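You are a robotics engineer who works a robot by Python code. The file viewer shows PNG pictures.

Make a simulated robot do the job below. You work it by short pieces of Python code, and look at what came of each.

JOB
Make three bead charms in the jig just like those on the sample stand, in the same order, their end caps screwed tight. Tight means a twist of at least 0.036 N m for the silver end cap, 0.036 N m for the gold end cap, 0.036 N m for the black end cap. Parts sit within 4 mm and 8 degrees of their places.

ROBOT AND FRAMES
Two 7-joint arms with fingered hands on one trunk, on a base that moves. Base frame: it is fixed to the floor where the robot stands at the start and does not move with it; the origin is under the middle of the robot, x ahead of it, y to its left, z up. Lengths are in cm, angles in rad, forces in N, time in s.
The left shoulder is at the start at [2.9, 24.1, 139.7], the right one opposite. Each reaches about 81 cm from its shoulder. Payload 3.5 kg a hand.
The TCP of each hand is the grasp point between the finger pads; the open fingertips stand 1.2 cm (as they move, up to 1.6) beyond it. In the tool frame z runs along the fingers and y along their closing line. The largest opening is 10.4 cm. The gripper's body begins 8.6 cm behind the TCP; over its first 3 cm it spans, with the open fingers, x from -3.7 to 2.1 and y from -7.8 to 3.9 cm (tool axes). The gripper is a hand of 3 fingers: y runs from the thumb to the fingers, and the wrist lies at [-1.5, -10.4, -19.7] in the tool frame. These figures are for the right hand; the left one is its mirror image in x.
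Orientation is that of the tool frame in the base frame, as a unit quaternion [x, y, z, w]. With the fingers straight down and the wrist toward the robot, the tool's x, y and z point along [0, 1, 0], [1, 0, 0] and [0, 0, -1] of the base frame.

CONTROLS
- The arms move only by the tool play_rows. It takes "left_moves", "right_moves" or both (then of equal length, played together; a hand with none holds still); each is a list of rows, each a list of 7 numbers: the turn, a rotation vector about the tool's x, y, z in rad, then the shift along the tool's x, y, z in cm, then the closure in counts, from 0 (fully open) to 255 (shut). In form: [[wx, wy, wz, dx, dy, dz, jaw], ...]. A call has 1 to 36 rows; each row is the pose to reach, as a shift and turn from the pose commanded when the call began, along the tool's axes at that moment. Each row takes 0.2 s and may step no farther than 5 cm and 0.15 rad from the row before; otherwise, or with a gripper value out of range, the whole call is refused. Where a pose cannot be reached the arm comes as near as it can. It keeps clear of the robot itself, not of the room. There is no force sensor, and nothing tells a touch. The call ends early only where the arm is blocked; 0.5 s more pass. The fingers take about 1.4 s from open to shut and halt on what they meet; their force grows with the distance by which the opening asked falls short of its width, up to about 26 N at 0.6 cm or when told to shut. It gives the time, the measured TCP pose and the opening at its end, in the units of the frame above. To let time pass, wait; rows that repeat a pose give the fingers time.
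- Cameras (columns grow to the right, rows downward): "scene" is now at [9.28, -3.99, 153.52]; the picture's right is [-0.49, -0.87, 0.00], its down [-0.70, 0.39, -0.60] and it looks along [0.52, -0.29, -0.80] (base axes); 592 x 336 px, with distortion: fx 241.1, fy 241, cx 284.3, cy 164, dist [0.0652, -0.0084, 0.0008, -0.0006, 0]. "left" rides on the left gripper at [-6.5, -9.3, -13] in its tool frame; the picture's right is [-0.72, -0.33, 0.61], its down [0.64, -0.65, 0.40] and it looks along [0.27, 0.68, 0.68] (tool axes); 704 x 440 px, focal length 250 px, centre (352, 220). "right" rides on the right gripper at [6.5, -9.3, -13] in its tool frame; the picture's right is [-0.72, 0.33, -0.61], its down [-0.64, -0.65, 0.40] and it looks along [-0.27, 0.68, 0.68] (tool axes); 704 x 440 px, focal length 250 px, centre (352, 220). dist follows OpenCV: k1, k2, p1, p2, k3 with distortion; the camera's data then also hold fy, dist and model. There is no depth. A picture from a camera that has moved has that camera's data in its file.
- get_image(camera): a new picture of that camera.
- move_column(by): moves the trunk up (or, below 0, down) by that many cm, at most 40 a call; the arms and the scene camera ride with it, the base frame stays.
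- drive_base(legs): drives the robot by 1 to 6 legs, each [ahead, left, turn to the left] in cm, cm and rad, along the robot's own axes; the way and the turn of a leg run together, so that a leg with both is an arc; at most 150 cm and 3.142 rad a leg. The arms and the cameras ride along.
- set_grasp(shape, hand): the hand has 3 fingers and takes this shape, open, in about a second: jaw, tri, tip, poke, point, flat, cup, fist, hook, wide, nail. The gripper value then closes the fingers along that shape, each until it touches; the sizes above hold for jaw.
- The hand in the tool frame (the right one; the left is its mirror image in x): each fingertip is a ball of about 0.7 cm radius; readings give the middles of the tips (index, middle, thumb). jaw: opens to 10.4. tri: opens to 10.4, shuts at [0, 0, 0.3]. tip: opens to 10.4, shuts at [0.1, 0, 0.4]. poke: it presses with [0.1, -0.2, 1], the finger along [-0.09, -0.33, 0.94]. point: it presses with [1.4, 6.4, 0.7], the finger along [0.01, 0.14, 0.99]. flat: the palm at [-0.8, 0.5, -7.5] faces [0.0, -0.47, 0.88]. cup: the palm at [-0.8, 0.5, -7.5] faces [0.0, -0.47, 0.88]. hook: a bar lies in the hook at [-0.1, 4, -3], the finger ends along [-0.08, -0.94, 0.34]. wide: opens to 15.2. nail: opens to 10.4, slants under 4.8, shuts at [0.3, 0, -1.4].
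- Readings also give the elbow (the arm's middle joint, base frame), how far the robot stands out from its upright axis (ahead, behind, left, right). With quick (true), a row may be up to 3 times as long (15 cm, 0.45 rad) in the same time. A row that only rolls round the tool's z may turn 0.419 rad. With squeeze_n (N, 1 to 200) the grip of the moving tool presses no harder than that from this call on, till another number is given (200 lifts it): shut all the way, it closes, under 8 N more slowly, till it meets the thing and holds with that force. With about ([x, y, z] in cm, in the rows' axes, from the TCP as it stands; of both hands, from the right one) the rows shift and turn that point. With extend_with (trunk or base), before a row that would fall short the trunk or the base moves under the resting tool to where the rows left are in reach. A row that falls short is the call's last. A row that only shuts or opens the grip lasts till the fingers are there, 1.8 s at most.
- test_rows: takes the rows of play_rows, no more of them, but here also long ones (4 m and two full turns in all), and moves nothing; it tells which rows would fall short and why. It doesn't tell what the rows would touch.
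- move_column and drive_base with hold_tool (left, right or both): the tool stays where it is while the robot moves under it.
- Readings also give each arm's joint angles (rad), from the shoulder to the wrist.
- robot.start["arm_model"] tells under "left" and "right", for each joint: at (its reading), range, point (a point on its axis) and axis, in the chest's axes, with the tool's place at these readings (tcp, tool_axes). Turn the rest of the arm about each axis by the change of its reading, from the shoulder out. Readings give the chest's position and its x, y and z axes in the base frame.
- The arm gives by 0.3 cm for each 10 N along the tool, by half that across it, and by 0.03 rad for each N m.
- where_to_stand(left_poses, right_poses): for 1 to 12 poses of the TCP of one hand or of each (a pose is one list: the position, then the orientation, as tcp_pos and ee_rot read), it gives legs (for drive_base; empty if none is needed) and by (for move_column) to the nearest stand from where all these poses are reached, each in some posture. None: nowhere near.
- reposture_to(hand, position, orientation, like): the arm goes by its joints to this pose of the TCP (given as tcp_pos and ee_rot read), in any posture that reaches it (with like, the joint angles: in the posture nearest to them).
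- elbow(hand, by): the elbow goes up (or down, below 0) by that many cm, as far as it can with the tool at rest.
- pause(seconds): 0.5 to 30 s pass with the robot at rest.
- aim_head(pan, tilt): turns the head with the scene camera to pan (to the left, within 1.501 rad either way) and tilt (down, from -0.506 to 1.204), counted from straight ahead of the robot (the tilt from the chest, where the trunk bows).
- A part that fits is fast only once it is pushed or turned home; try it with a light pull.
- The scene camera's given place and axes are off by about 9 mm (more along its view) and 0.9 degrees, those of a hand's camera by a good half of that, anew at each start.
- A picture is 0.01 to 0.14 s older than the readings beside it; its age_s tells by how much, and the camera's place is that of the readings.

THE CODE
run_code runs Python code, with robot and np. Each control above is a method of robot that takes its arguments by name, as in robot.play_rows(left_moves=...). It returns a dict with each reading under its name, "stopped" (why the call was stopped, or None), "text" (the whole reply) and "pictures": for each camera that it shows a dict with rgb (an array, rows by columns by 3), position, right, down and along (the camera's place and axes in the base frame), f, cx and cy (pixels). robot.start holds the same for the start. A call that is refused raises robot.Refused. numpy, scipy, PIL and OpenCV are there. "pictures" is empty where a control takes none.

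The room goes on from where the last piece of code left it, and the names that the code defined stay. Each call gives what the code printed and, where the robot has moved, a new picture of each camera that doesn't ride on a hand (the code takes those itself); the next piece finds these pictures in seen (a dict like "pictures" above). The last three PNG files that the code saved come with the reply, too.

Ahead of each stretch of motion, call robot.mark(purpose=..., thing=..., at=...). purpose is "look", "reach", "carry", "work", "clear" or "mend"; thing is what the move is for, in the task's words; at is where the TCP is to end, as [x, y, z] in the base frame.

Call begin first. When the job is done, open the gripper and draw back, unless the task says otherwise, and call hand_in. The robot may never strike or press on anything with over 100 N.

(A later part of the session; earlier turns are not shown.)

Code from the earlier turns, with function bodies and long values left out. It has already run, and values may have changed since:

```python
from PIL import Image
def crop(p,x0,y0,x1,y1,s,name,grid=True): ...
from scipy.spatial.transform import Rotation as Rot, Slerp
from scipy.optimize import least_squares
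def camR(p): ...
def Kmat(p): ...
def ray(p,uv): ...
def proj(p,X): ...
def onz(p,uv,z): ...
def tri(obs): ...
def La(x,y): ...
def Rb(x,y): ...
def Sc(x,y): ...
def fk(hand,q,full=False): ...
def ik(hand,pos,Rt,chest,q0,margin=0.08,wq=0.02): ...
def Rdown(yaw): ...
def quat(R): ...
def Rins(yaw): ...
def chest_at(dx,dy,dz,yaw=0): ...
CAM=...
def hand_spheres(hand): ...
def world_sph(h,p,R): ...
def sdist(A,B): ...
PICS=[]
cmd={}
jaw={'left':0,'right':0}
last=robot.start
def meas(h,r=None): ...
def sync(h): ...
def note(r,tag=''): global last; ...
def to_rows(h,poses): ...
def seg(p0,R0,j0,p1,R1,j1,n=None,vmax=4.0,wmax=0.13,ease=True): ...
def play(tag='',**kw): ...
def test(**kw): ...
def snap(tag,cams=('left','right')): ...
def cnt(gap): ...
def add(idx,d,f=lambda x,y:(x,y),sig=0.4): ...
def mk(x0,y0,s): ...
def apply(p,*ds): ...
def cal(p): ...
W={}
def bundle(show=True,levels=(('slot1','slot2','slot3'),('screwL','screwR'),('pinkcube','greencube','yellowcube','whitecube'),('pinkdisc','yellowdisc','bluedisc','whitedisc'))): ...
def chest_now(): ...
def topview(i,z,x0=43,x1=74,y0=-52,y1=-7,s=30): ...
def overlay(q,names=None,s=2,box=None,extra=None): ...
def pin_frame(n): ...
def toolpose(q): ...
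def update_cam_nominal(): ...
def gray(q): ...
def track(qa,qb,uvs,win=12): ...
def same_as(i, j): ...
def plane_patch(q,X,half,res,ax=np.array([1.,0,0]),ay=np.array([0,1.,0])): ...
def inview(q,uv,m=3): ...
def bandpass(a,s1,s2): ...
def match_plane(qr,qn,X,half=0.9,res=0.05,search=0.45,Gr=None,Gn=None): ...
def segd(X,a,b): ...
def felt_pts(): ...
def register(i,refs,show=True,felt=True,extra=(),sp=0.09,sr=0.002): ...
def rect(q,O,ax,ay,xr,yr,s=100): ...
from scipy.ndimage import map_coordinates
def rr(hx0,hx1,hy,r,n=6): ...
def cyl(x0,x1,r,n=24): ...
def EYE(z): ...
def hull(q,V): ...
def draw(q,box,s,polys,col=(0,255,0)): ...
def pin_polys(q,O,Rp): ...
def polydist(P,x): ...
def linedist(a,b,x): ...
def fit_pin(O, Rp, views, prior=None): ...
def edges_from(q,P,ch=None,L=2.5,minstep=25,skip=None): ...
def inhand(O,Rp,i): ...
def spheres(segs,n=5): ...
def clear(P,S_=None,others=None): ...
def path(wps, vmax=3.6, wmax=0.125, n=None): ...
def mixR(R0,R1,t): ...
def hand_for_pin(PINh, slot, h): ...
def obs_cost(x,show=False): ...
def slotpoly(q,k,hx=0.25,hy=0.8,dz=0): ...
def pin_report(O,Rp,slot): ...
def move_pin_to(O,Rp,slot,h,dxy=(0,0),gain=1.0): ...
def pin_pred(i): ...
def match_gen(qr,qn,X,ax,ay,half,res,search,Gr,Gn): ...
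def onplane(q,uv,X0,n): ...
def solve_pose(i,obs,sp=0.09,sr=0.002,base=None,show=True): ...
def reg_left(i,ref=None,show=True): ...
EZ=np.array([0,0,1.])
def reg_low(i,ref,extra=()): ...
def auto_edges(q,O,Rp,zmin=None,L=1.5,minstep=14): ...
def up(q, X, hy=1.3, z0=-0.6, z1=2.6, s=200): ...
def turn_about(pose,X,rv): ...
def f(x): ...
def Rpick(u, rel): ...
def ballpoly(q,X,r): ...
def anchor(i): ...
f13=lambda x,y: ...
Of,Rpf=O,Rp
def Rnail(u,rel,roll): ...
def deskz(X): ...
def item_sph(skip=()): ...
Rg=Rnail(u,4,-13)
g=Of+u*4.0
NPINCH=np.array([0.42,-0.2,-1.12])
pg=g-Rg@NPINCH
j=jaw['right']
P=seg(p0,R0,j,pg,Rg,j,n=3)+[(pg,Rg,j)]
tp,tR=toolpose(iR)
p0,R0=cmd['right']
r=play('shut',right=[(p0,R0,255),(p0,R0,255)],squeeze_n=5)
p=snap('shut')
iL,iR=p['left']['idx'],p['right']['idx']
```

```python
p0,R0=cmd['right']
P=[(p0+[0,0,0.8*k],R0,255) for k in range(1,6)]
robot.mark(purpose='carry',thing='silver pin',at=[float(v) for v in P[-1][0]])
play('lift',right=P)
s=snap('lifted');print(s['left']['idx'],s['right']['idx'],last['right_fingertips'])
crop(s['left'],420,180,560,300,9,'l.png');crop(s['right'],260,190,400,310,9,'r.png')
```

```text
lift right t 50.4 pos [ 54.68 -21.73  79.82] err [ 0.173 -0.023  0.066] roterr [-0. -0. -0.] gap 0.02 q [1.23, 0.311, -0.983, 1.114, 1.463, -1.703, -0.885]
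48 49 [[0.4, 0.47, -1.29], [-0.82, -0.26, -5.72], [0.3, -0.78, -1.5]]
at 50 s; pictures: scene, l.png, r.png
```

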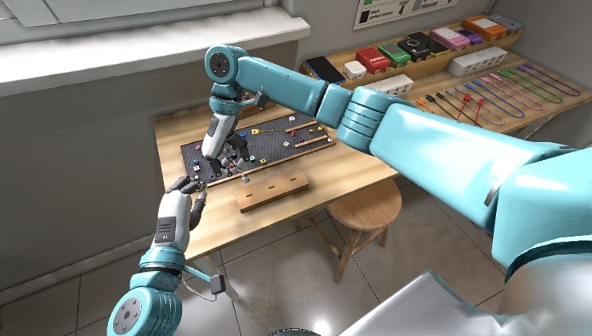

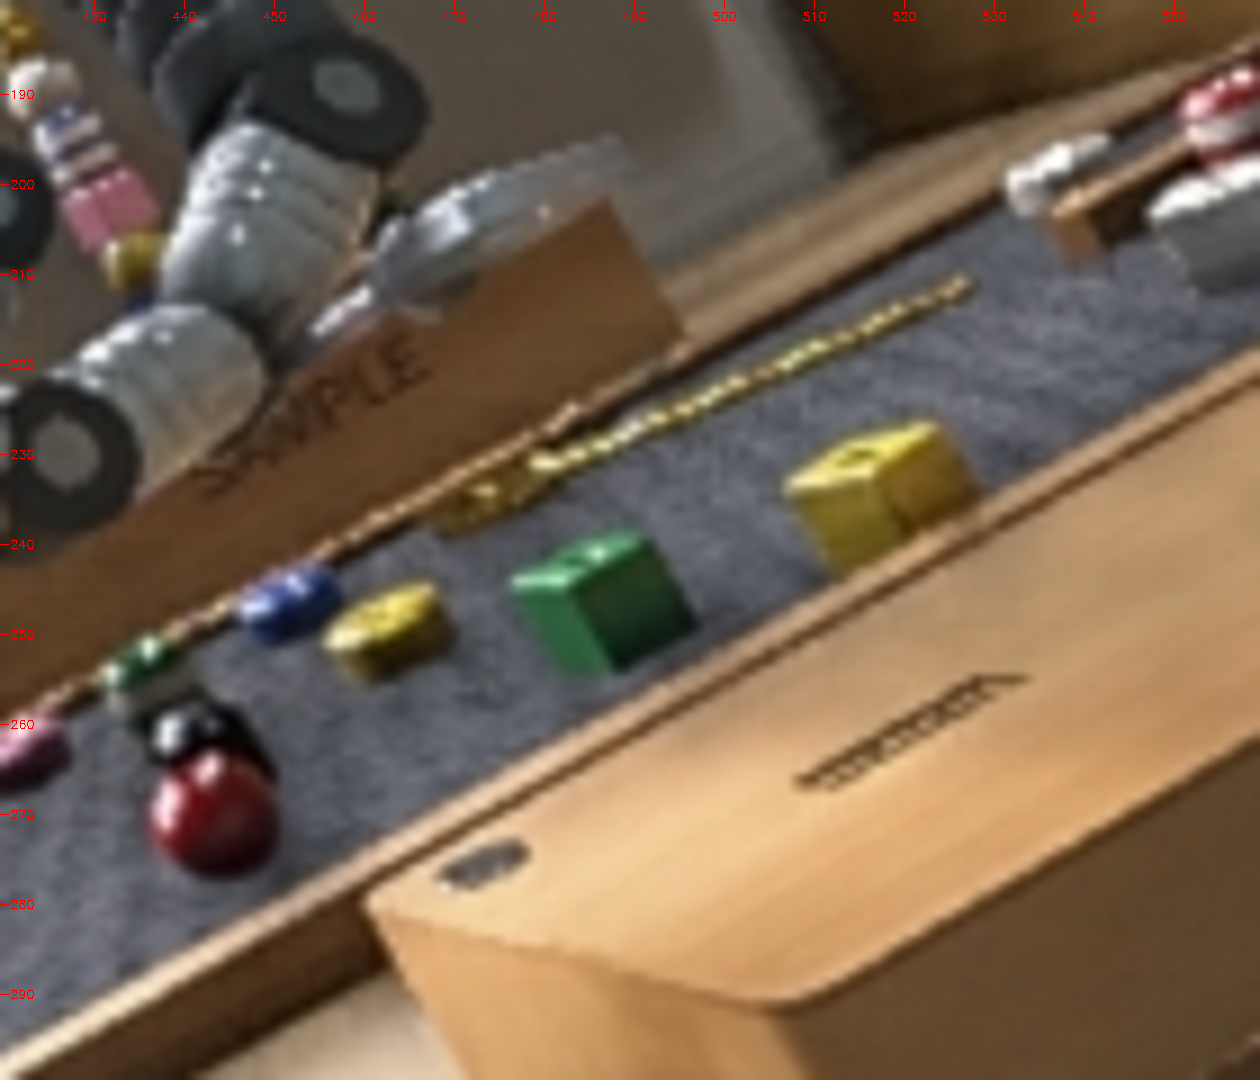

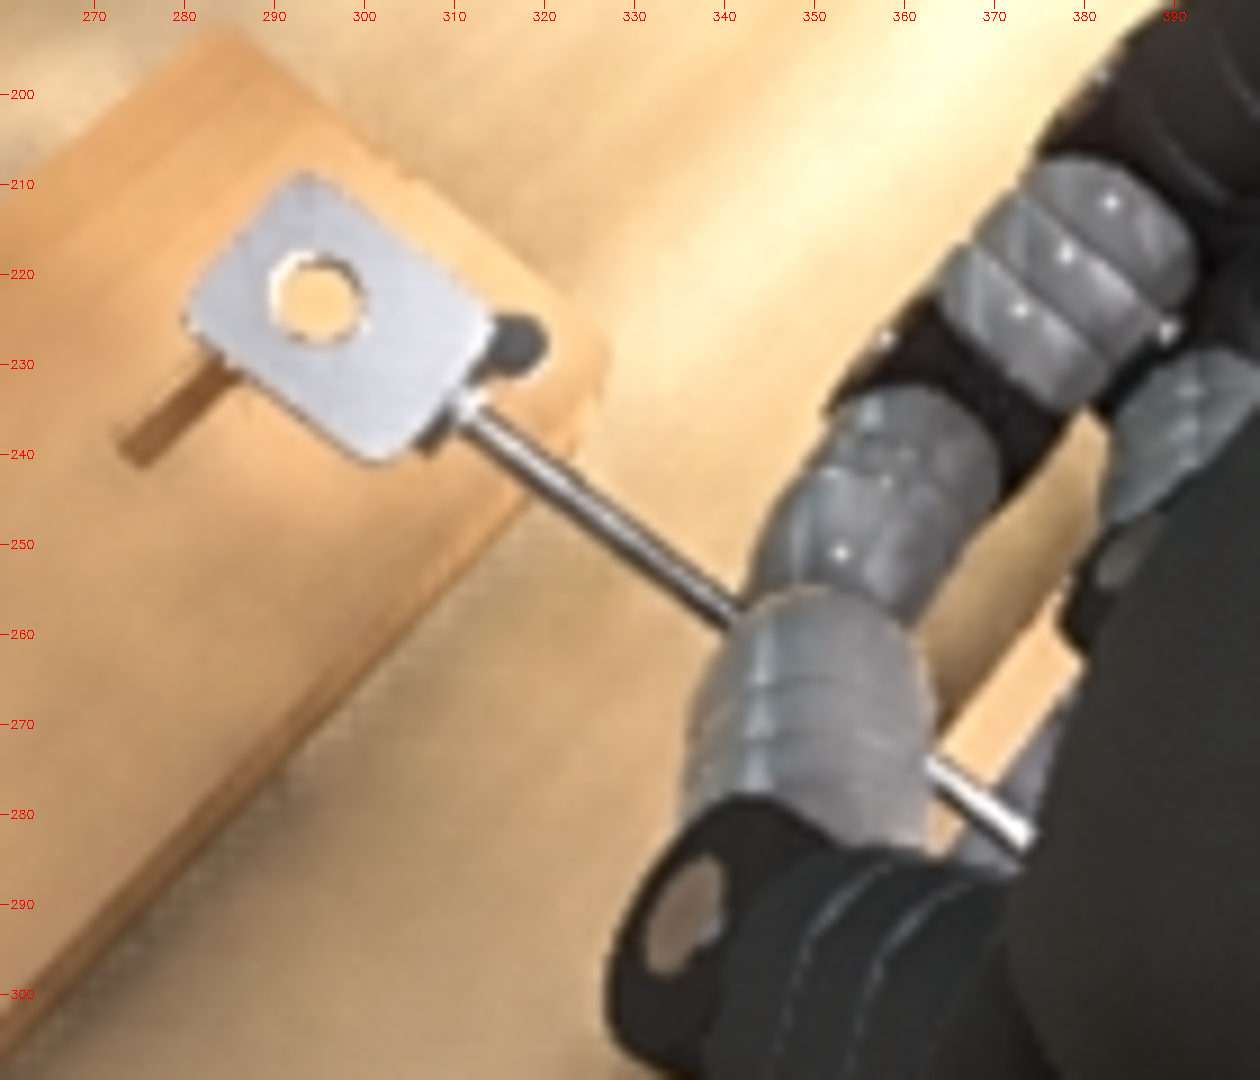

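```python
reg_left(48); _=register(49,[11,6,17,29,31,43]); anchor(49); print(cmd['right'])
ql,qr=cal(48),cal(49)
fr=mk(260,190,9);fl=mk(420,180,9)
eye=fr(316,297)
edge=[fr(*p) for p in [(215,265),(245,232),(270,200),(345,192),(400,232),(450,280),(485,350),(420,425),(330,445),(280,405),(215,350)]]
rod=[fr(*p) for p in [(500,438),(560,484),(640,542),(720,604),(945,772),(1010,824)]]
rodl=[fl(*p) for p in [(320,325),(345,309),(365,296)]]
edgel=[fl(*p) for p in [(480,178),(560,152),(610,138),(632,165)]]
O0=tri([(qr,eye),(ql,fl(555,195))]);print(O0)
O0=np.array(O0[0] if isinstance(O0,tuple) else O0)
u=np.array([0.94,0.05,-0.3]);u/=np.linalg.norm(u);y=np.cross(EZ,u);y/=np.linalg.norm(y);Rp0=np.array([u,y,np.cross(u,y)]).T
tp,tR=cmd['right']
def prior(o,Rq):
    oh=tR.T@(o-tp);a=tR.T@Rq[:,0];t=(0.35-oh[0])/a[0];c=oh+a*t
    return (c[1:]-[-0.25,-1.0])/0.15
Of,Rpf=fit_pin(O0,Rp0,[(qr,dict(eye=eye,edge=edge,rod=rod)),(ql,dict(edge=edgel,rod=rodl))],prior)
print(Of,Rpf);PIN=inhand(Of,Rpf,49)
Image.fromarray(draw(qr,(260,190,400,310),9,pin_polys(qr,Of,Rpf))).save('r.png');Image.fromarray(draw(ql,(420,180,520,250),12,pin_polys(ql,Of,Rpf))).save('l.png')
```

```text
reg 48 left 22 med 0.09 max 0.49 [ 0.008 -0.032  0.043] [-1.618 -1.194 -0.987]
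reg 49 right 42 med err 0.27 max 1.28 [-0.139 -0.008 -0.038] [ 0.829 -0.179 -0.382]
(array([ 54.513, -21.686,  79.763]), array([[-0.941, -0.139, -0.31 ],
       [-0.059,  0.966, -0.252],
       [ 0.334, -0.219, -0.917]]))
(array([ 50.344, -21.895,  81.49 ]), [array([-2.8,  0.8]), array([-2.9,  0.9])])
fit cost 10.5 sd [0.012 0.013 0.018] [1.761 0.54  0.323] dil [-0.173  0.123]
[ 50.491 -21.783  81.523] [[ 0.992  0.014  0.129]
 [ 0.009  0.984 -0.176]
 [-0.13   0.175  0.976]]
in hand eye [ 4.378  0.079 -0.342] axes [[-0.976, -0.1, -0.191], [-0.013, 0.91, -0.413], [0.215, -0.401, -0.89]] rod at fingers [ 0.35  -0.334 -1.129] along 4.12
at 50 s; pictures: r.png, l.png
```

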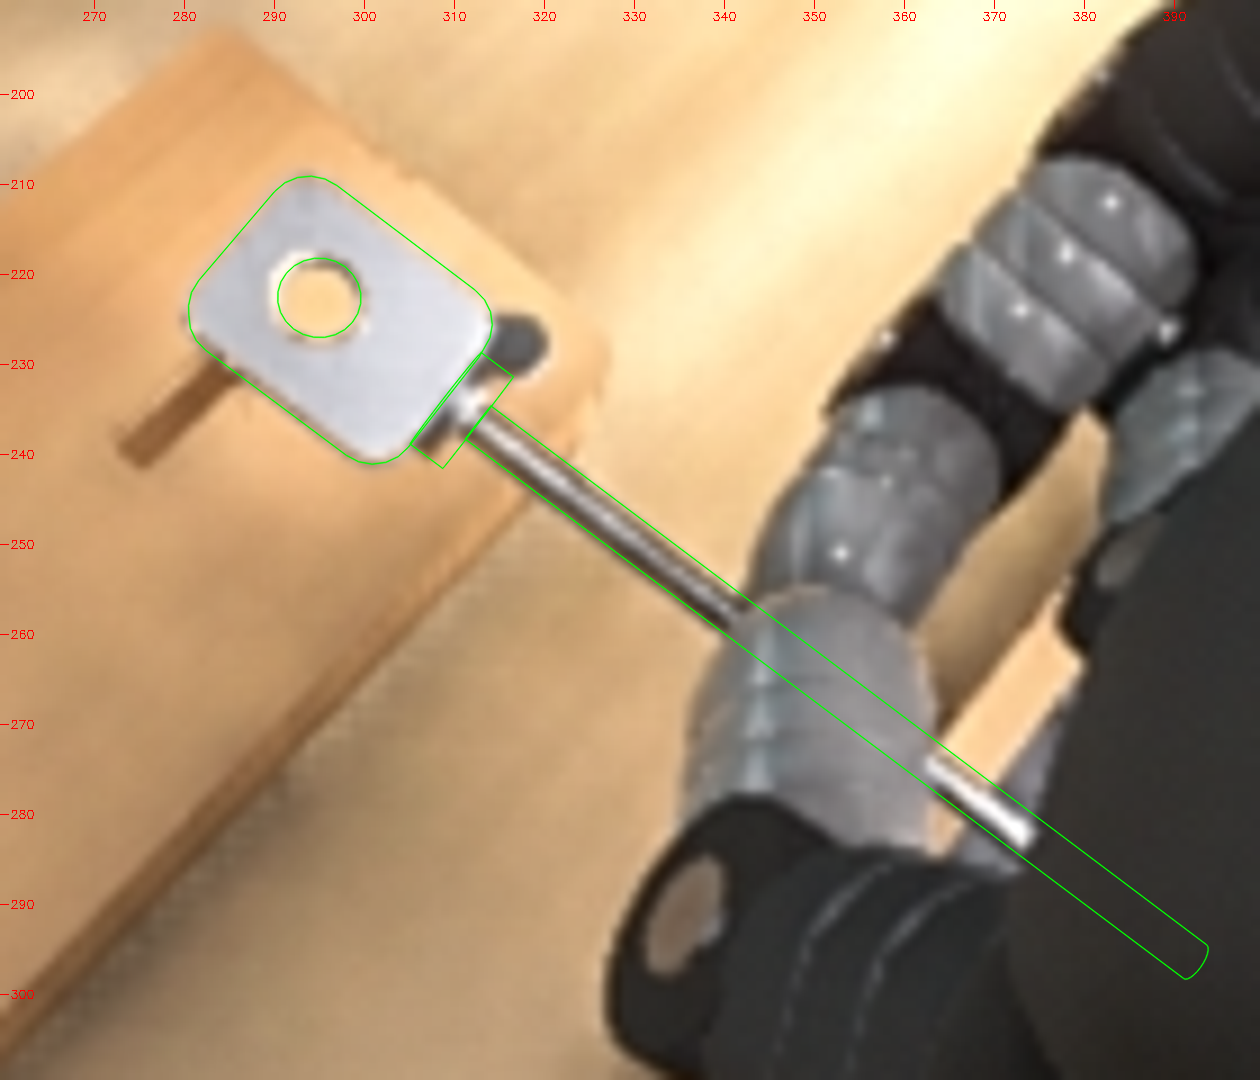

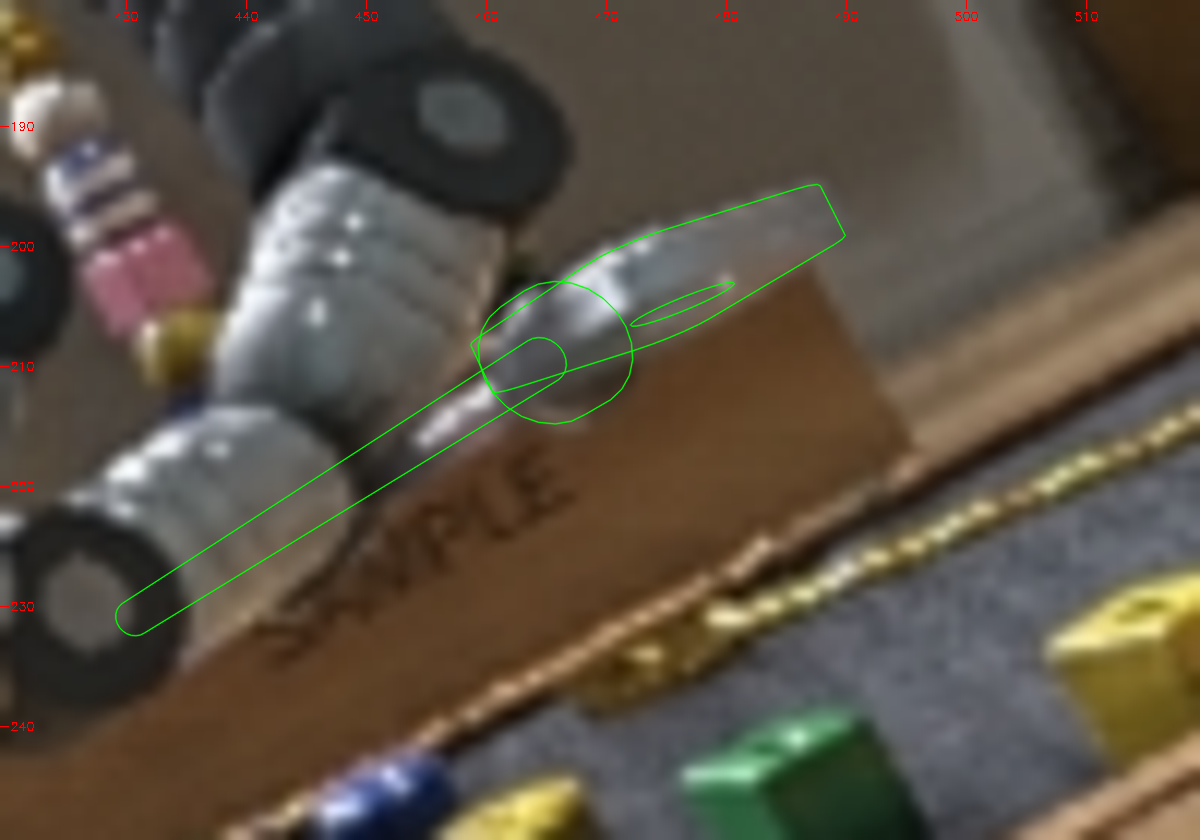

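```python
ph,Rh=hand_for_pin(PIN,W['slot1'],1.2);print(ph,Rh, 'yaw of z',np.degrees(np.arctan2(Rh[1,2],Rh[0,2])))
p0,R0=cmd['right']
print('rot total',np.degrees(Rot.from_matrix(Rh@R0.T).magnitude()))
P=path([(p0,R0,255),(p0+[-1.5,0,3.2],mixR(R0,Rh,0.2),255),(ph+[0.3,0,1.6],mixR(R0,Rh,0.65),255),(ph,Rh,255)],wmax=0.11)
print(len(P));print(clear(P))
for p_,R_,j_ in P:
    o=p_+R_@PIN[0];a=(R_@PIN[1])[:,0];print(p_.round(1),'plate end',(o-0.7*a).round(1),'tip',(o+7.8*a).round(1),'cam',(p_+R_@CAM['right']['p']).round(1))
test(right=P)
```

```text
[ 50.391 -21.783  83.469] [[-0.215  0.489  0.845]
 [ 0.009  0.866 -0.5  ]
 [-0.976 -0.1   -0.191]] yaw of z -30.58971407369908
rot total 98.47745709112412
17
[[5.  6.3 7.3 5.8 6.2 6.6 6.9 7.1 7.2 7.2 7.2 7.  6.7 6.3 5.8 5.3 5.1]
 [1.7 1.9 2.1 2.3 2.5 2.7 2.9 3.1 3.3 3.3 3.4 3.4 3.4 3.3 3.2 3.2 3.1]]
[ 54.3 -21.7  80.3] plate end [ 49.5 -21.8  81.9] tip [ 58.  -21.7  81.2] cam [ 52.7 -27.7  96.5]
[ 53.9 -21.7  81.3] plate end [ 49.  -21.7  82.5] tip [ 57.5 -21.8  82.5] cam [ 50.8 -27.5  97.4]
[ 53.4 -21.7  82.3] plate end [ 48.4 -21.6  83. ] tip [ 56.8 -21.8  84. ] cam [ 48.5 -27.2  98.1]
[ 53.  -21.7  83. ] plate end [ 47.9 -21.5  83.1] tip [ 56.2 -21.8  85. ] cam [ 46.2 -26.9  98.2]
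[ 52.5 -21.7  83.5] plate end [ 47.5 -21.5  83.1] tip [ 55.5 -21.8  85.9] cam [ 44.1 -26.6  97.9]
[ 52.1 -21.7  84. ] plate end [ 47.1 -21.4  82.9] tip [ 54.8 -21.8  86.6] cam [ 42.1 -26.2  97.4]
[ 51.7 -21.7  84.4] plate end [ 46.9 -21.4  82.8] tip [ 54.1 -21.9  87.3] cam [ 40.2 -25.9  96.7]
[ 51.3 -21.7  84.7] plate end [ 46.7 -21.4  82.6] tip [ 53.4 -21.9  87.9] cam [ 38.4 -25.6  95.7]
[ 51.  -21.8  84.9] plate end [ 46.7 -21.4  82.3] tip [ 52.7 -21.9  88.3] cam [ 36.9 -25.3  94.5]
[ 50.8 -21.8  85. ] plate end [ 46.8 -21.4  82. ] tip [ 52.1 -21.8  88.6] cam [ 35.7 -24.9  93. ]
[ 50.7 -21.8  85.1] plate end [ 47.  -21.4  81.6] tip [ 51.6 -21.8  88.7] cam [ 34.7 -24.6  91.4]
[ 50.6 -21.8  85. ] plate end [ 47.4 -21.4  81.1] tip [ 51.1 -21.8  88.7] cam [ 34.  -24.3  89.5]
[ 50.5 -21.8  84.8] plate end [ 47.7 -21.4  80.5] tip [ 50.6 -21.7  88.5] cam [ 33.5 -24.   87.5]
[ 50.4 -21.8  84.4] plate end [ 48.2 -21.4  79.9] tip [ 50.1 -21.6  88.2] cam [ 33.2 -23.8  85.3]
[ 50.4 -21.8  84. ] plate end [ 48.6 -21.5  79.3] tip [ 49.6 -21.6  87.7] cam [ 33.1 -23.5  83. ]
[ 50.4 -21.8  83.6] plate end [ 49.  -21.5  78.8] tip [ 49.3 -21.5  87.3] cam [ 33.3 -23.3  81.2]
[ 50.4 -21.8  83.5] plate end [ 49.2 -21.5  78.6] tip [ 49.2 -21.5  87.1] cam [ 33.3 -23.3  80.5]
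every row is in reach
right fingertips at the last pose, as now bent (base frame): [[49.6, -20.8, 83.3], [45.8, -19.3, 85.4], [48.8, -21.8, 83.6]]
at 50 s; pictures: scene
```

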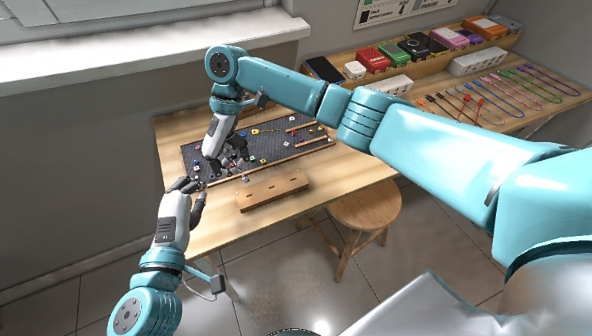

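```python
robot.mark(purpose='carry',thing='silver pin',at=[float(v) for v in ph])
play('swing',right=P)
s=snap('hover');il,ir=s['left']['idx'],s['right']['idx'];print(il,ir)
reg_left(il);_=reg_low(ir,21);anchor(ir);print(cmd['right'][0]-ph)
O,Rp=pin_pred(ir);pin_report(O,Rp,'slot1')
ql,qr=cal(il),cal(ir)
print(proj(ql,O),proj(qr,O))
def boxat(q,X,w,h):
    u,v=proj(q,X);x0=int(np.clip(u-w/2,0,q['rgb'].shape[1]-w));y0=int(np.clip(v-h/2,0,q['rgb'].shape[0]-h));return (x0,y0,x0+w,y0+h)
bl=boxat(ql,O,110,110);br=boxat(qr,O+[0,0,0.5],130,110);print(bl,br)
Image.fromarray(draw(ql,bl,10,pin_polys(ql,O,Rp)+[slotpoly(ql,'slot1')])).save('l.png');Image.fromarray(draw(qr,br,10,pin_polys(qr,O,Rp)+[slotpoly(qr,'slot1')])).save('r.png')
```

```text
swing right t 54.3 pos [ 50.61 -21.77  83.34] err [ 0.219  0.013 -0.129] roterr [-0.006  0.004 -0.002] gap 0.02 q [0.777, 0.607, -1.546, 2.236, -0.754, -1.477, -0.051]
50 51
reg 50 left 25 med 0.07 max 0.59 [ 0.002 -0.033  0.031] [-1.611 -1.107 -0.546]
reg 51 right 8 med 0.07 max 0.41 [-0.106  0.006 -0.055] [-0.443  0.159 -0.496]
[0.205 0.065 0.047]
plate end rel slot (jig axes) [0.186 0.062 1.251] tilt rotvec deg (jig axes) [-0.27   0.138 -0.021]
[500.609 232.583] [294.884 223.108]
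(445, 177, 555, 287) (236, 172, 366, 282)
at 54 s; pictures: scene, l.png, r.png
```

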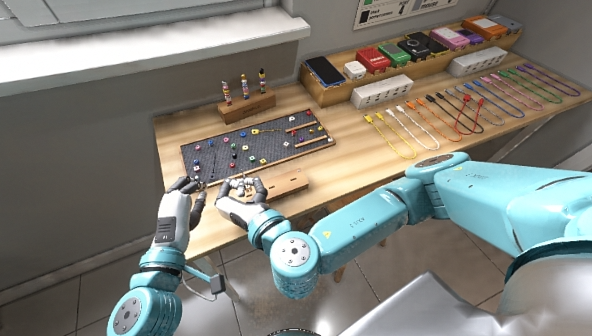

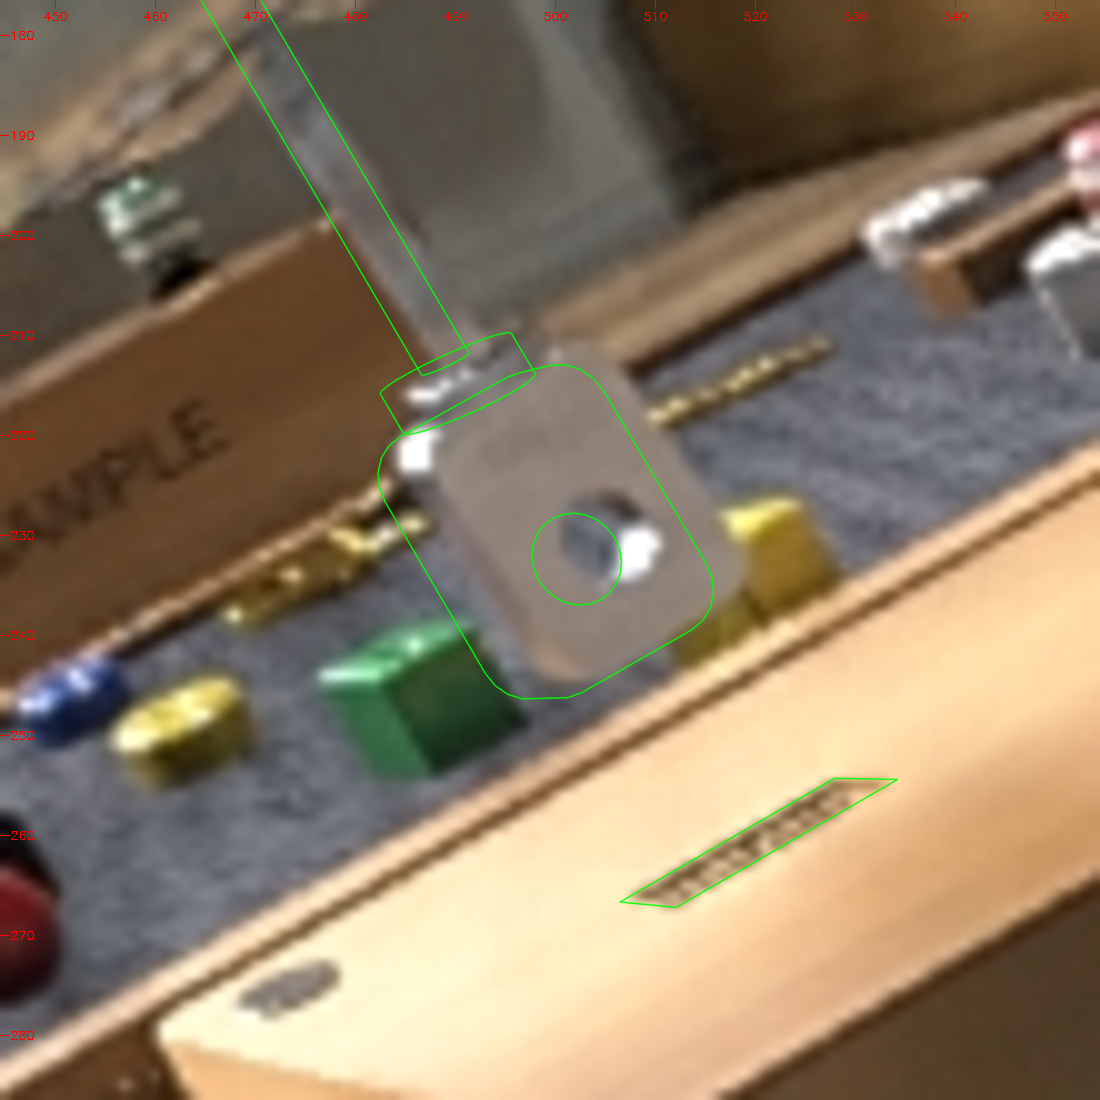

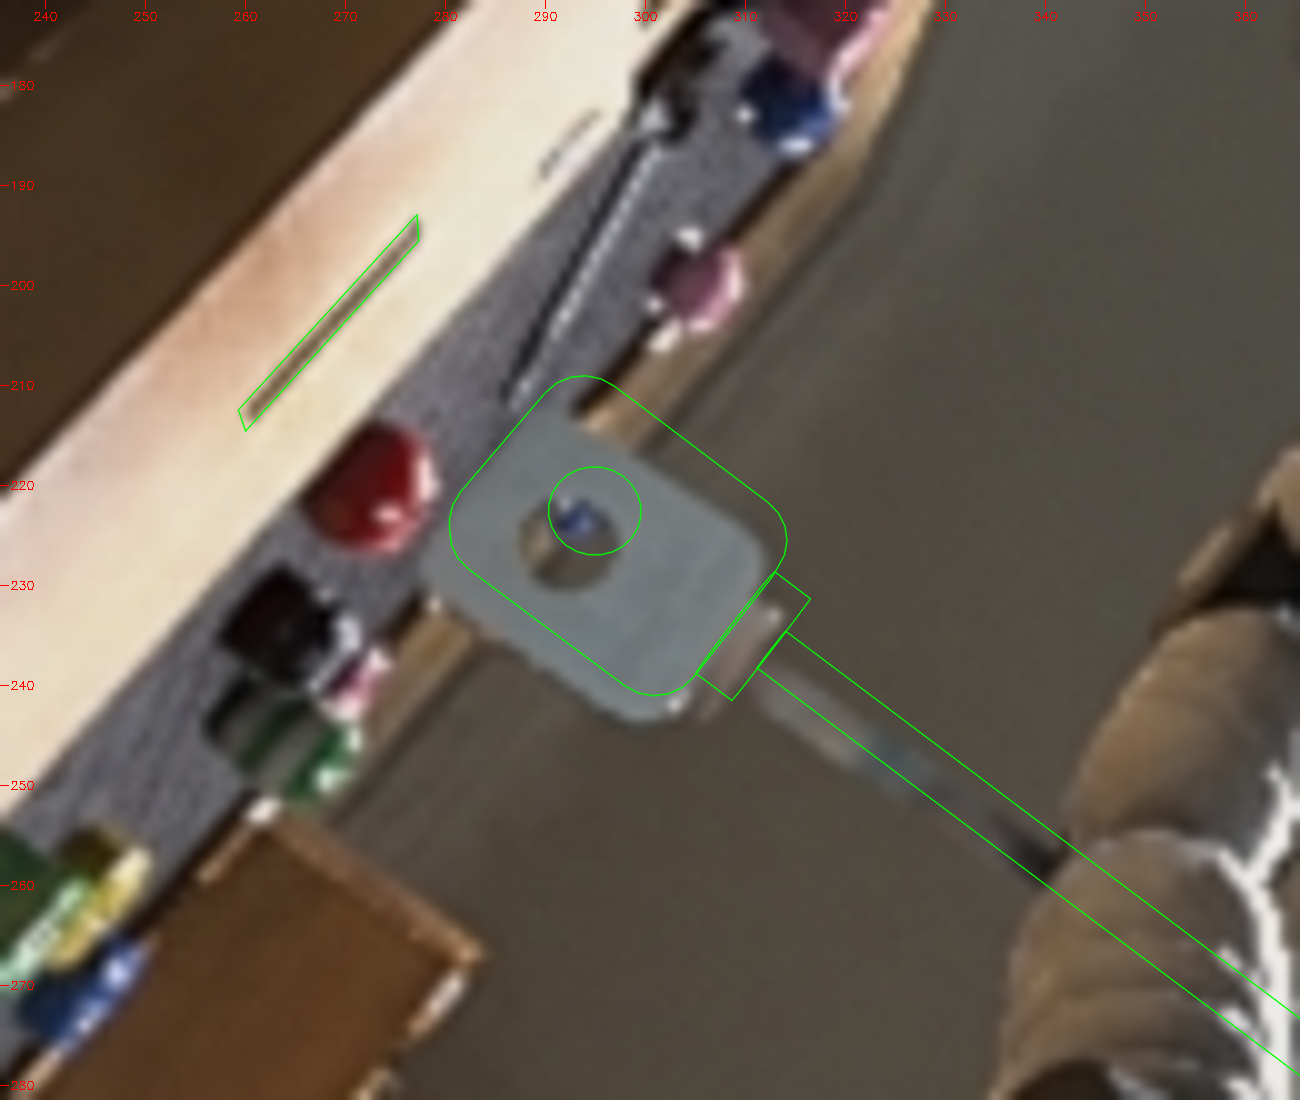

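```python
X=W['slot1'].copy()
A=up(ql,X,hy=1.5,z0=-0.6,z1=6.0,s=160);B_=up(qr,X,hy=1.5,z0=-0.6,z1=6.0,s=160)
def enh(a,lo=30,hi=200): return np.clip((a.astype(float)-lo)*255/(hi-lo),0,255).astype(np.uint8)
Image.fromarray(np.hstack([enh(A),enh(B_,30,160)])).save('up.png')
crop(ql,465,195,535,265,16,'l.png');crop(qr,265,200,345,270,16,'r.png')
print(ql['position'],qr['position'])
```

```text
[ 35.499 -10.794  82.908] [ 33.556 -23.095  80.932]
at 54 s; pictures: up.png, l.png, r.png
```

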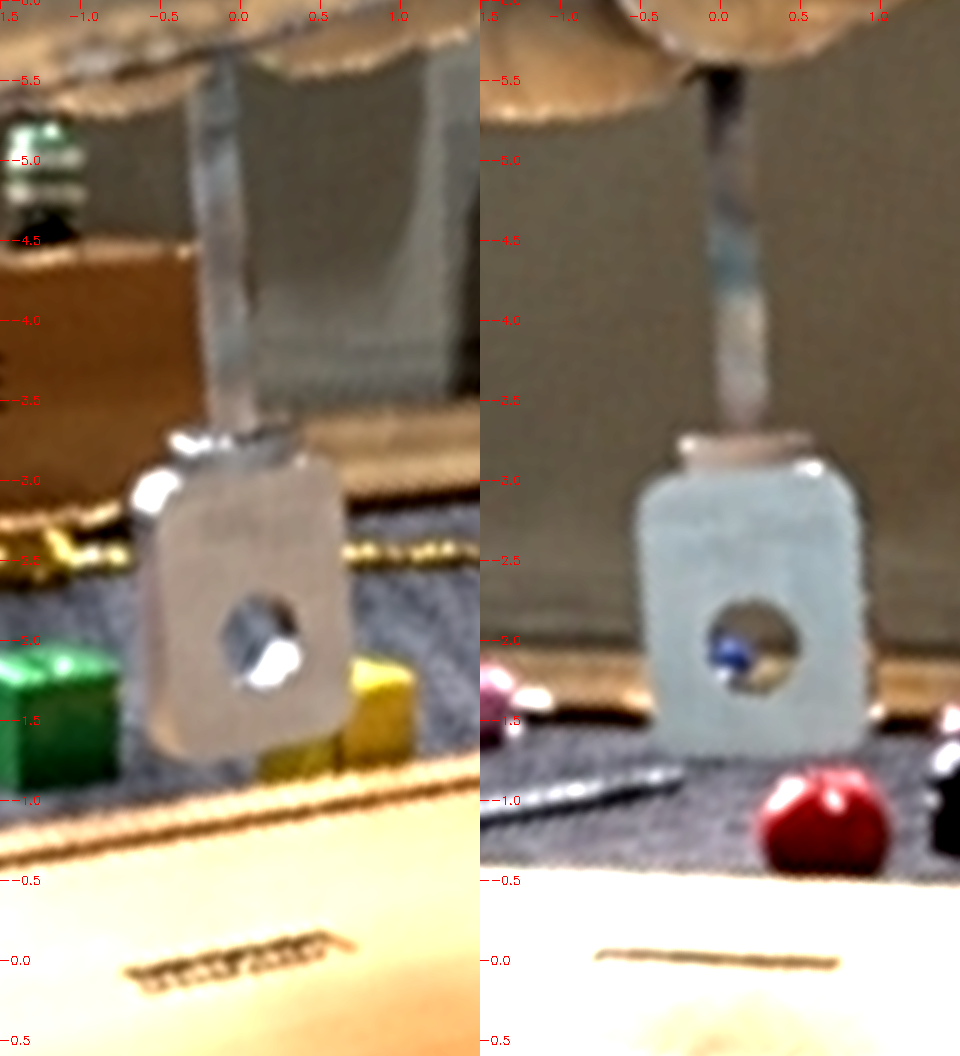

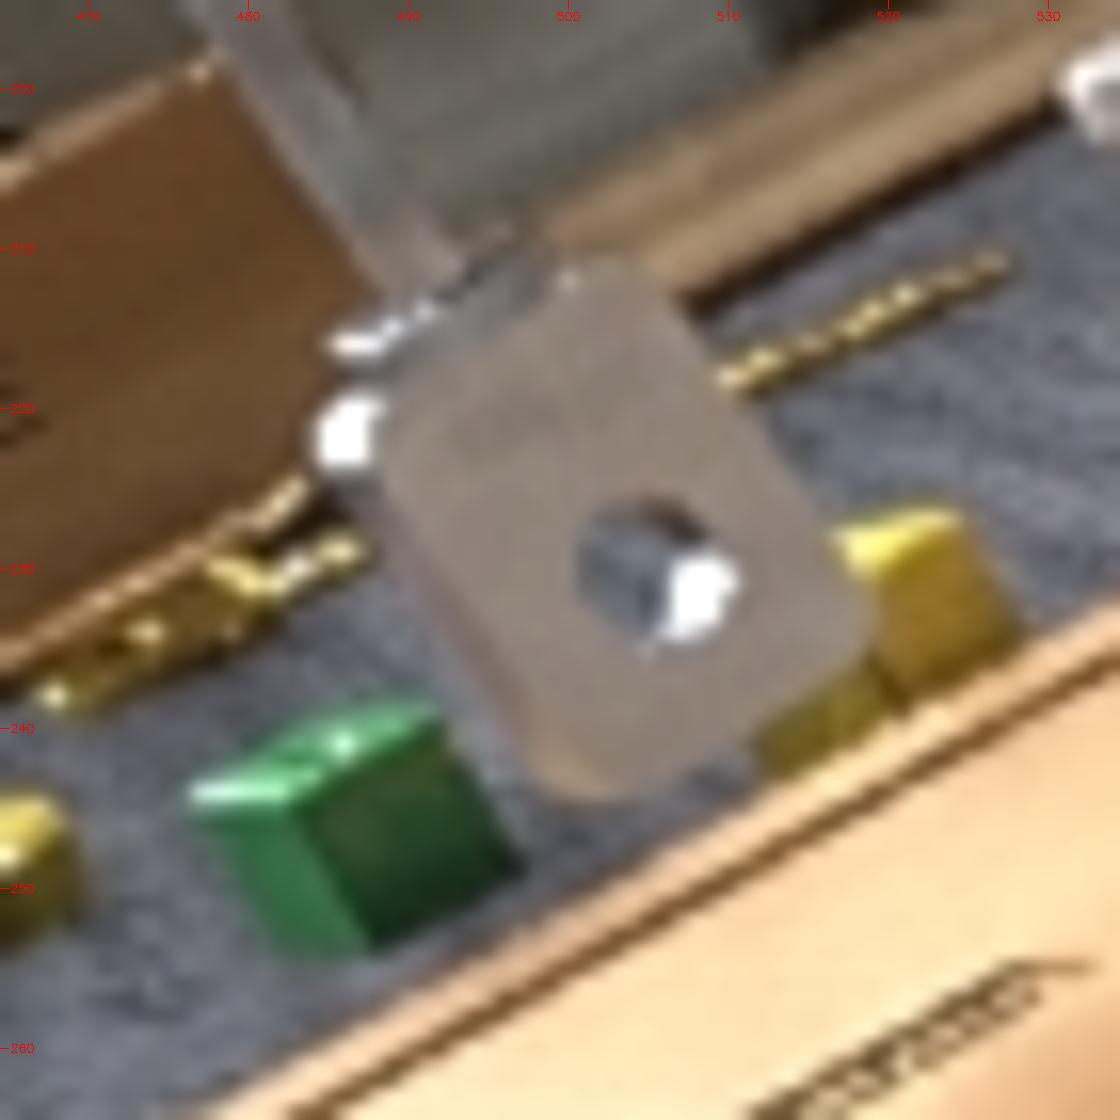

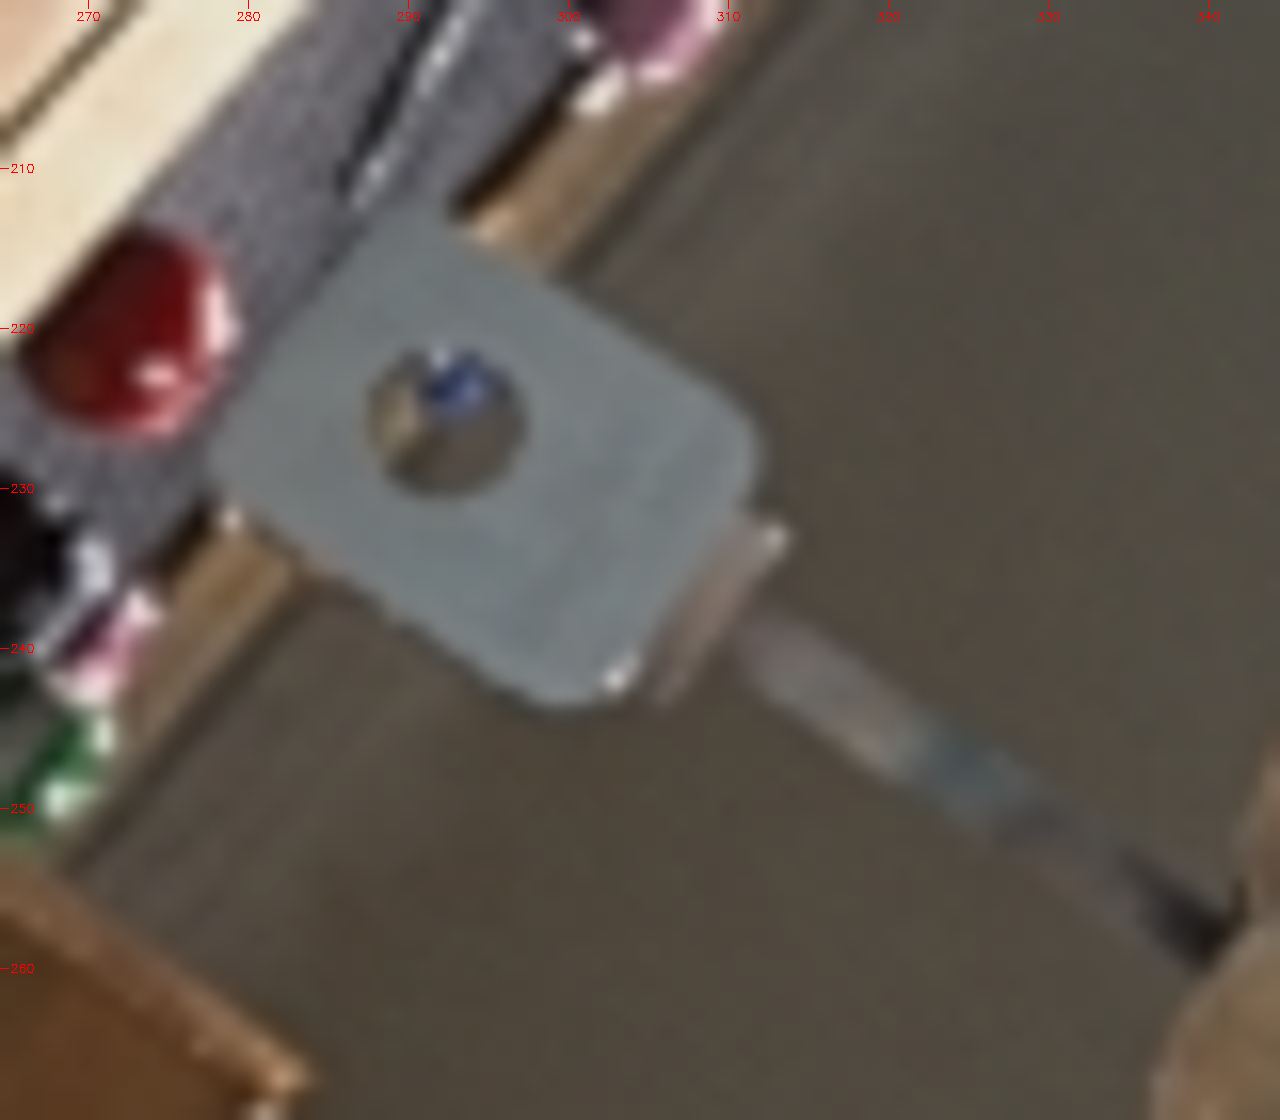

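```python
import matplotlib
```

```text
Traceback (most recent call last):
  File "code69", line 2, in <module>
    import matplotlib
ModuleNotFoundError: No module named 'matplotlib'
at 54 s; pictures: none, as the robot has not moved
```

```python
def upX(q,X,a,z):
    v=(np.array(X)-q['position'])*[1,1,0];v/=np.linalg.norm(v);ax=np.array([v[1],-v[0],0])
    return np.array(X)+np.asarray(a)[...,None]*ax+np.asarray(z)[...,None]*EZ
def prof(q,X,z0,z1,slope=0,a0=-1.2,a1=1.2,da=0.01):
    a=np.arange(a0,a1,da);z=np.linspace(z0,z1,25);A_,Z_=np.meshgrid(a,z);A_=A_+slope*(Z_-(z0+z1)/2)
    uv=proj(q,upX(q,X,A_,Z_).reshape(-1,3));G=q['rgb'].astype(np.float32)
    return a,np.stack([map_coordinates(G[...,k],[uv[:,1],uv[:,0]],order=3).reshape(A_.shape).mean(0) for k in range(3)],1)
def peaks(a,pr,thr=3):
    from scipy.signal import find_peaks
    g=np.linalg.norm(pr[4:]-pr[:-4],axis=1);k,_=find_peaks(g,height=thr,prominence=thr/2);return [(round(float(a[i+2]),3),int(g[i])) for i in k]
for nm,q,sl in(('L',ql,-0.045),('R',qr,-0.035)):
    for z0,z1 in((1.55,1.85),(1.9,2.1),(2.05,2.35),(2.35,2.75),(3.45,3.9),(3.9,4.4),(4.5,5.0),(5.0,5.4)):
        print(nm,z0,z1,peaks(*prof(q,X,z0,z1,sl),thr=4))
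```

```text
L 1.55 1.85 [(-1.15, 23), (-1.06, 18), (-0.87, 11), (-0.77, 44), (-0.58, 12), (-0.46, 9), (-0.05, 5), (0.0, 6), (0.1, 38), (0.27, 37), (0.36, 15), (0.71, 38), (0.84, 16), (1.08, 23)]
L 1.9 2.1 [(-1.01, 11), (-0.94, 6), (-0.88, 13), (-0.79, 12), (-0.59, 12), (-0.46, 18), (-0.11, 24), (0.16, 58), (0.27, 24), (0.34, 24), (0.71, 16), (0.81, 13), (0.98, 8)]
L 2.05 2.35 [(-1.08, 7), (-0.97, 5), (-0.84, 16), (-0.65, 7), (-0.59, 8), (-0.48, 15), (-0.08, 15), (0.22, 20), (0.34, 36), (0.69, 35), (0.84, 9), (0.92, 7), (1.03, 7), (1.11, 4)]
L 2.35 2.75 [(-1.06, 20), (-0.96, 18), (-0.89, 29), (-0.81, 20), (-0.73, 22), (-0.65, 27), (-0.52, 26), (-0.43, 4), (-0.25, 4), (0.7, 32), (0.77, 17), (0.84, 22), (0.93, 14), (1.0, 7), (1.06, 17), (1.13, 9)]
L 3.45 3.9 [(-0.22, 47), (-0.14, 12), (0.07, 12)]
L 3.9 4.4 [(-0.26, 45), (-0.18, 13), (-0.06, 6), (0.03, 28), (0.11, 11), (0.94, 6)]
L 4.5 5.0 [(-1.08, 17), (-0.97, 11), (-0.39, 4), (-0.3, 42), (-0.21, 15), (-0.1, 5), (0.01, 31), (1.09, 16)]
L 5.0 5.4 [(-1.14, 23), (-1.07, 7), (-0.99, 14), (-0.91, 4), (-0.71, 7), (-0.42, 5), (-0.33, 28), (-0.25, 14), (-0.12, 5), (-0.02, 20)]
R 1.55 1.85 [(-1.07, 34), (-0.59, 16), (-0.42, 14), (-0.15, 4), (-0.02, 7), (0.06, 30), (0.19, 15), (0.31, 5), (0.44, 6), (0.9, 26), (0.97, 15), (1.04, 9)]
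R 1.9 2.1 [(-0.89, 4), (-0.47, 37), (-0.17, 6), (-0.07, 44), (0.01, 19), (0.09, 10), (0.2, 9), (0.38, 6), (0.49, 43), (0.92, 39), (1.1, 4)]
R 2.05 2.35 [(-0.48, 38), (-0.05, 17), (0.18, 4), (0.46, 10), (0.9, 41), (0.99, 6)]
R 2.35 2.75 [(-0.51, 36), (0.77, 5), (0.87, 48), (0.96, 7)]
R 3.45 3.9 [(-0.01, 22), (0.28, 27)]
R 3.9 4.4 [(-0.03, 11), (0.26, 21)]
R 4.5 5.0 [(-0.1, 4), (0.24, 4)]
R 5.0 5.4 [(-1.08, 6), (-0.08, 17), (0.13, 10), (0.22, 4)]
at 54 s; pictures: none, as the robot has not moved
```

```python
def fit_up(O,Rp,X,views,prior=None,show=True):
    # views: (camera, list of (kind,a,z,sigma)); kind: ('e',y,side) long plate edge at pin y, side +1 = face toward camera; 'rod'; 'eye'
    def un(x): return O+x[:3],Rp@Rot.from_rotvec(x[3:6]).as_matrix()
    def toup(q,P_):
        v=(np.array(X)-q['position'])*[1,1,0];v/=np.linalg.norm(v);ax=np.array([v[1],-v[0],0]);d=np.atleast_2d(P_)-q['position']
        t=((np.array(X)-q['position'])@v)/(d@v);Y=q['position']+d*t[:,None]-X;return np.c_[Y@ax,Y[:,2]]
    def f(x):
        o,Rq=un(x);res=list(x[:3]/3)+list(x[3:6]/1.0)
        for q,ms in views:
            sgn=np.sign((q['position']-o)@Rq[:,2])
            for k,a,z,sg in ms:
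                if k=='eye': res+=list((toup(q,o+Rq[:,2]*0.15*sgn)[0]-[a,z])/sg);continue
                if k=='tip': res+=list((toup(q,o+Rq[:,0]*7.8)[0]-[a,z])/sg);continue
                b=o if k=='rod' else o+Rq[:,1]*k[1]+Rq[:,2]*0.15*sgn*k[2]
                E=toup(q,[b,b+Rq[:,0]*3]);res.append((np.interp(z,[E[0,1]-20*(E[1,1]-E[0,1]),E[0,1]+20*(E[1,1]-E[0,1])],[E[0,0]-20*(E[1,0]-E[0,0]),E[0,0]+20*(E[1,0]-E[0,0])])-a)/sg)
        if prior: res+=list(prior(o,Rq))
        return np.array(res)
    s=least_squares(f,np.zeros(6),loss='soft_l1');sd=np.sqrt(np.diag(np.linalg.inv(s.jac.T@s.jac)))
    if show: print('cost',round(2*s.cost,1),'sd',sd[:3],np.degrees(sd[3:6]),'res',s.fun[6:].round(1))
    return un(s.x)
FL,FR,BL,BR=('e',0.7,1),('e',-0.7,1),('e',0.7,-1),('e',-0.7,-1)
mL=[(FL,-0.46,1.7,.02),(FL,-0.46,2.0,.02),(FL,-0.48,2.2,.02),(FL,-0.52,2.55,.02),(FR,0.71,1.7,.02),(FR,0.71,2.0,.02),(FR,0.69,2.2,.02),(FR,0.70,2.55,.02),(BL,-0.58,1.7,.03),(BL,-0.59,2.0,.03),(BL,-0.62,2.2,.03),(BL,-0.65,2.55,.03),('rod',-0.075,3.67,.015),('rod',-0.115,4.15,.015),('rod',-0.145,4.75,.015),('rod',-0.175,5.2,.015),('eye',0.125,2.0,.03)]
mR=[(FL,-0.44,1.7,.03),(FL,-0.47,2.0,.02),(FL,-0.48,2.2,.02),(FL,-0.51,2.55,.02),(FR,0.9,1.7,.04),(FR,0.92,2.0,.03),(FR,0.9,2.2,.03),(FR,0.87,2.55,.03),('rod',0.135,3.67,.015),('rod',0.115,4.15,.015),('rod',0.07,4.75,.02),('rod',0.05,5.2,.03),('eye',0.21,1.955,.02)]
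Of,Rpf=fit_up(O,Rp,X,[(ql,mL),(qr,mR)]);pin_report(Of,Rpf,'slot1');PIN=inhand(Of,Rpf,ir)
for q in(ql,qr): print(peaks(*prof(q,X,-0.12,0.15,0),thr=4))
```

```text
cost 7.3 sd [0.016 0.009 0.017] [1.233 0.554 0.276] res [ 0.7 -0.4 -0.2  0.6  1.  -0.1  0.2 -1.6 -0.6 -1.  -0.5 -0.3  0.4  0.8 -0.1 -0.3  0.3 -0.3 -0.4  0.  -0.1  0.4  0.6 -0.5 -0.2  0.1  0.2 -0.4  0.2 -0.1  0.2
  0.2]
plate end rel slot (jig axes) [ 0.201 -0.251  1.254] tilt rotvec deg (jig axes) [-3.842  1.72   0.344]
in hand eye [ 4.374 -0.152 -0.199] axes [[-0.981, -0.032, -0.192], [0.05, 0.912, -0.407], [0.188, -0.409, -0.893]] rod at fingers [ 0.35  -0.284 -0.987] along 4.1
[(-0.7, 22), (-0.54, 16), (-0.47, 9), (-0.42, 22), (-0.35, 22), (-0.21, 21), (-0.15, 12), (-0.08, 36), (-0.01, 44), (0.06, 31), (0.13, 14), (0.24, 21), (0.29, 10), (0.34, 12), (0.4, 25), (0.54, 28), (0.61, 6), (0.73, 13), (0.82, 4)]
[(-0.8, 27), (-0.58, 10), (-0.47, 5), (-0.38, 4), (-0.32, 9), (-0.22, 7), (-0.17, 4), (-0.09, 4), (0.16, 11), (0.28, 5), (0.39, 8), (0.48, 6), (0.55, 4), (0.6, 4), (0.75, 27)]
at 54 s; pictures: none, as the robot has not moved
```

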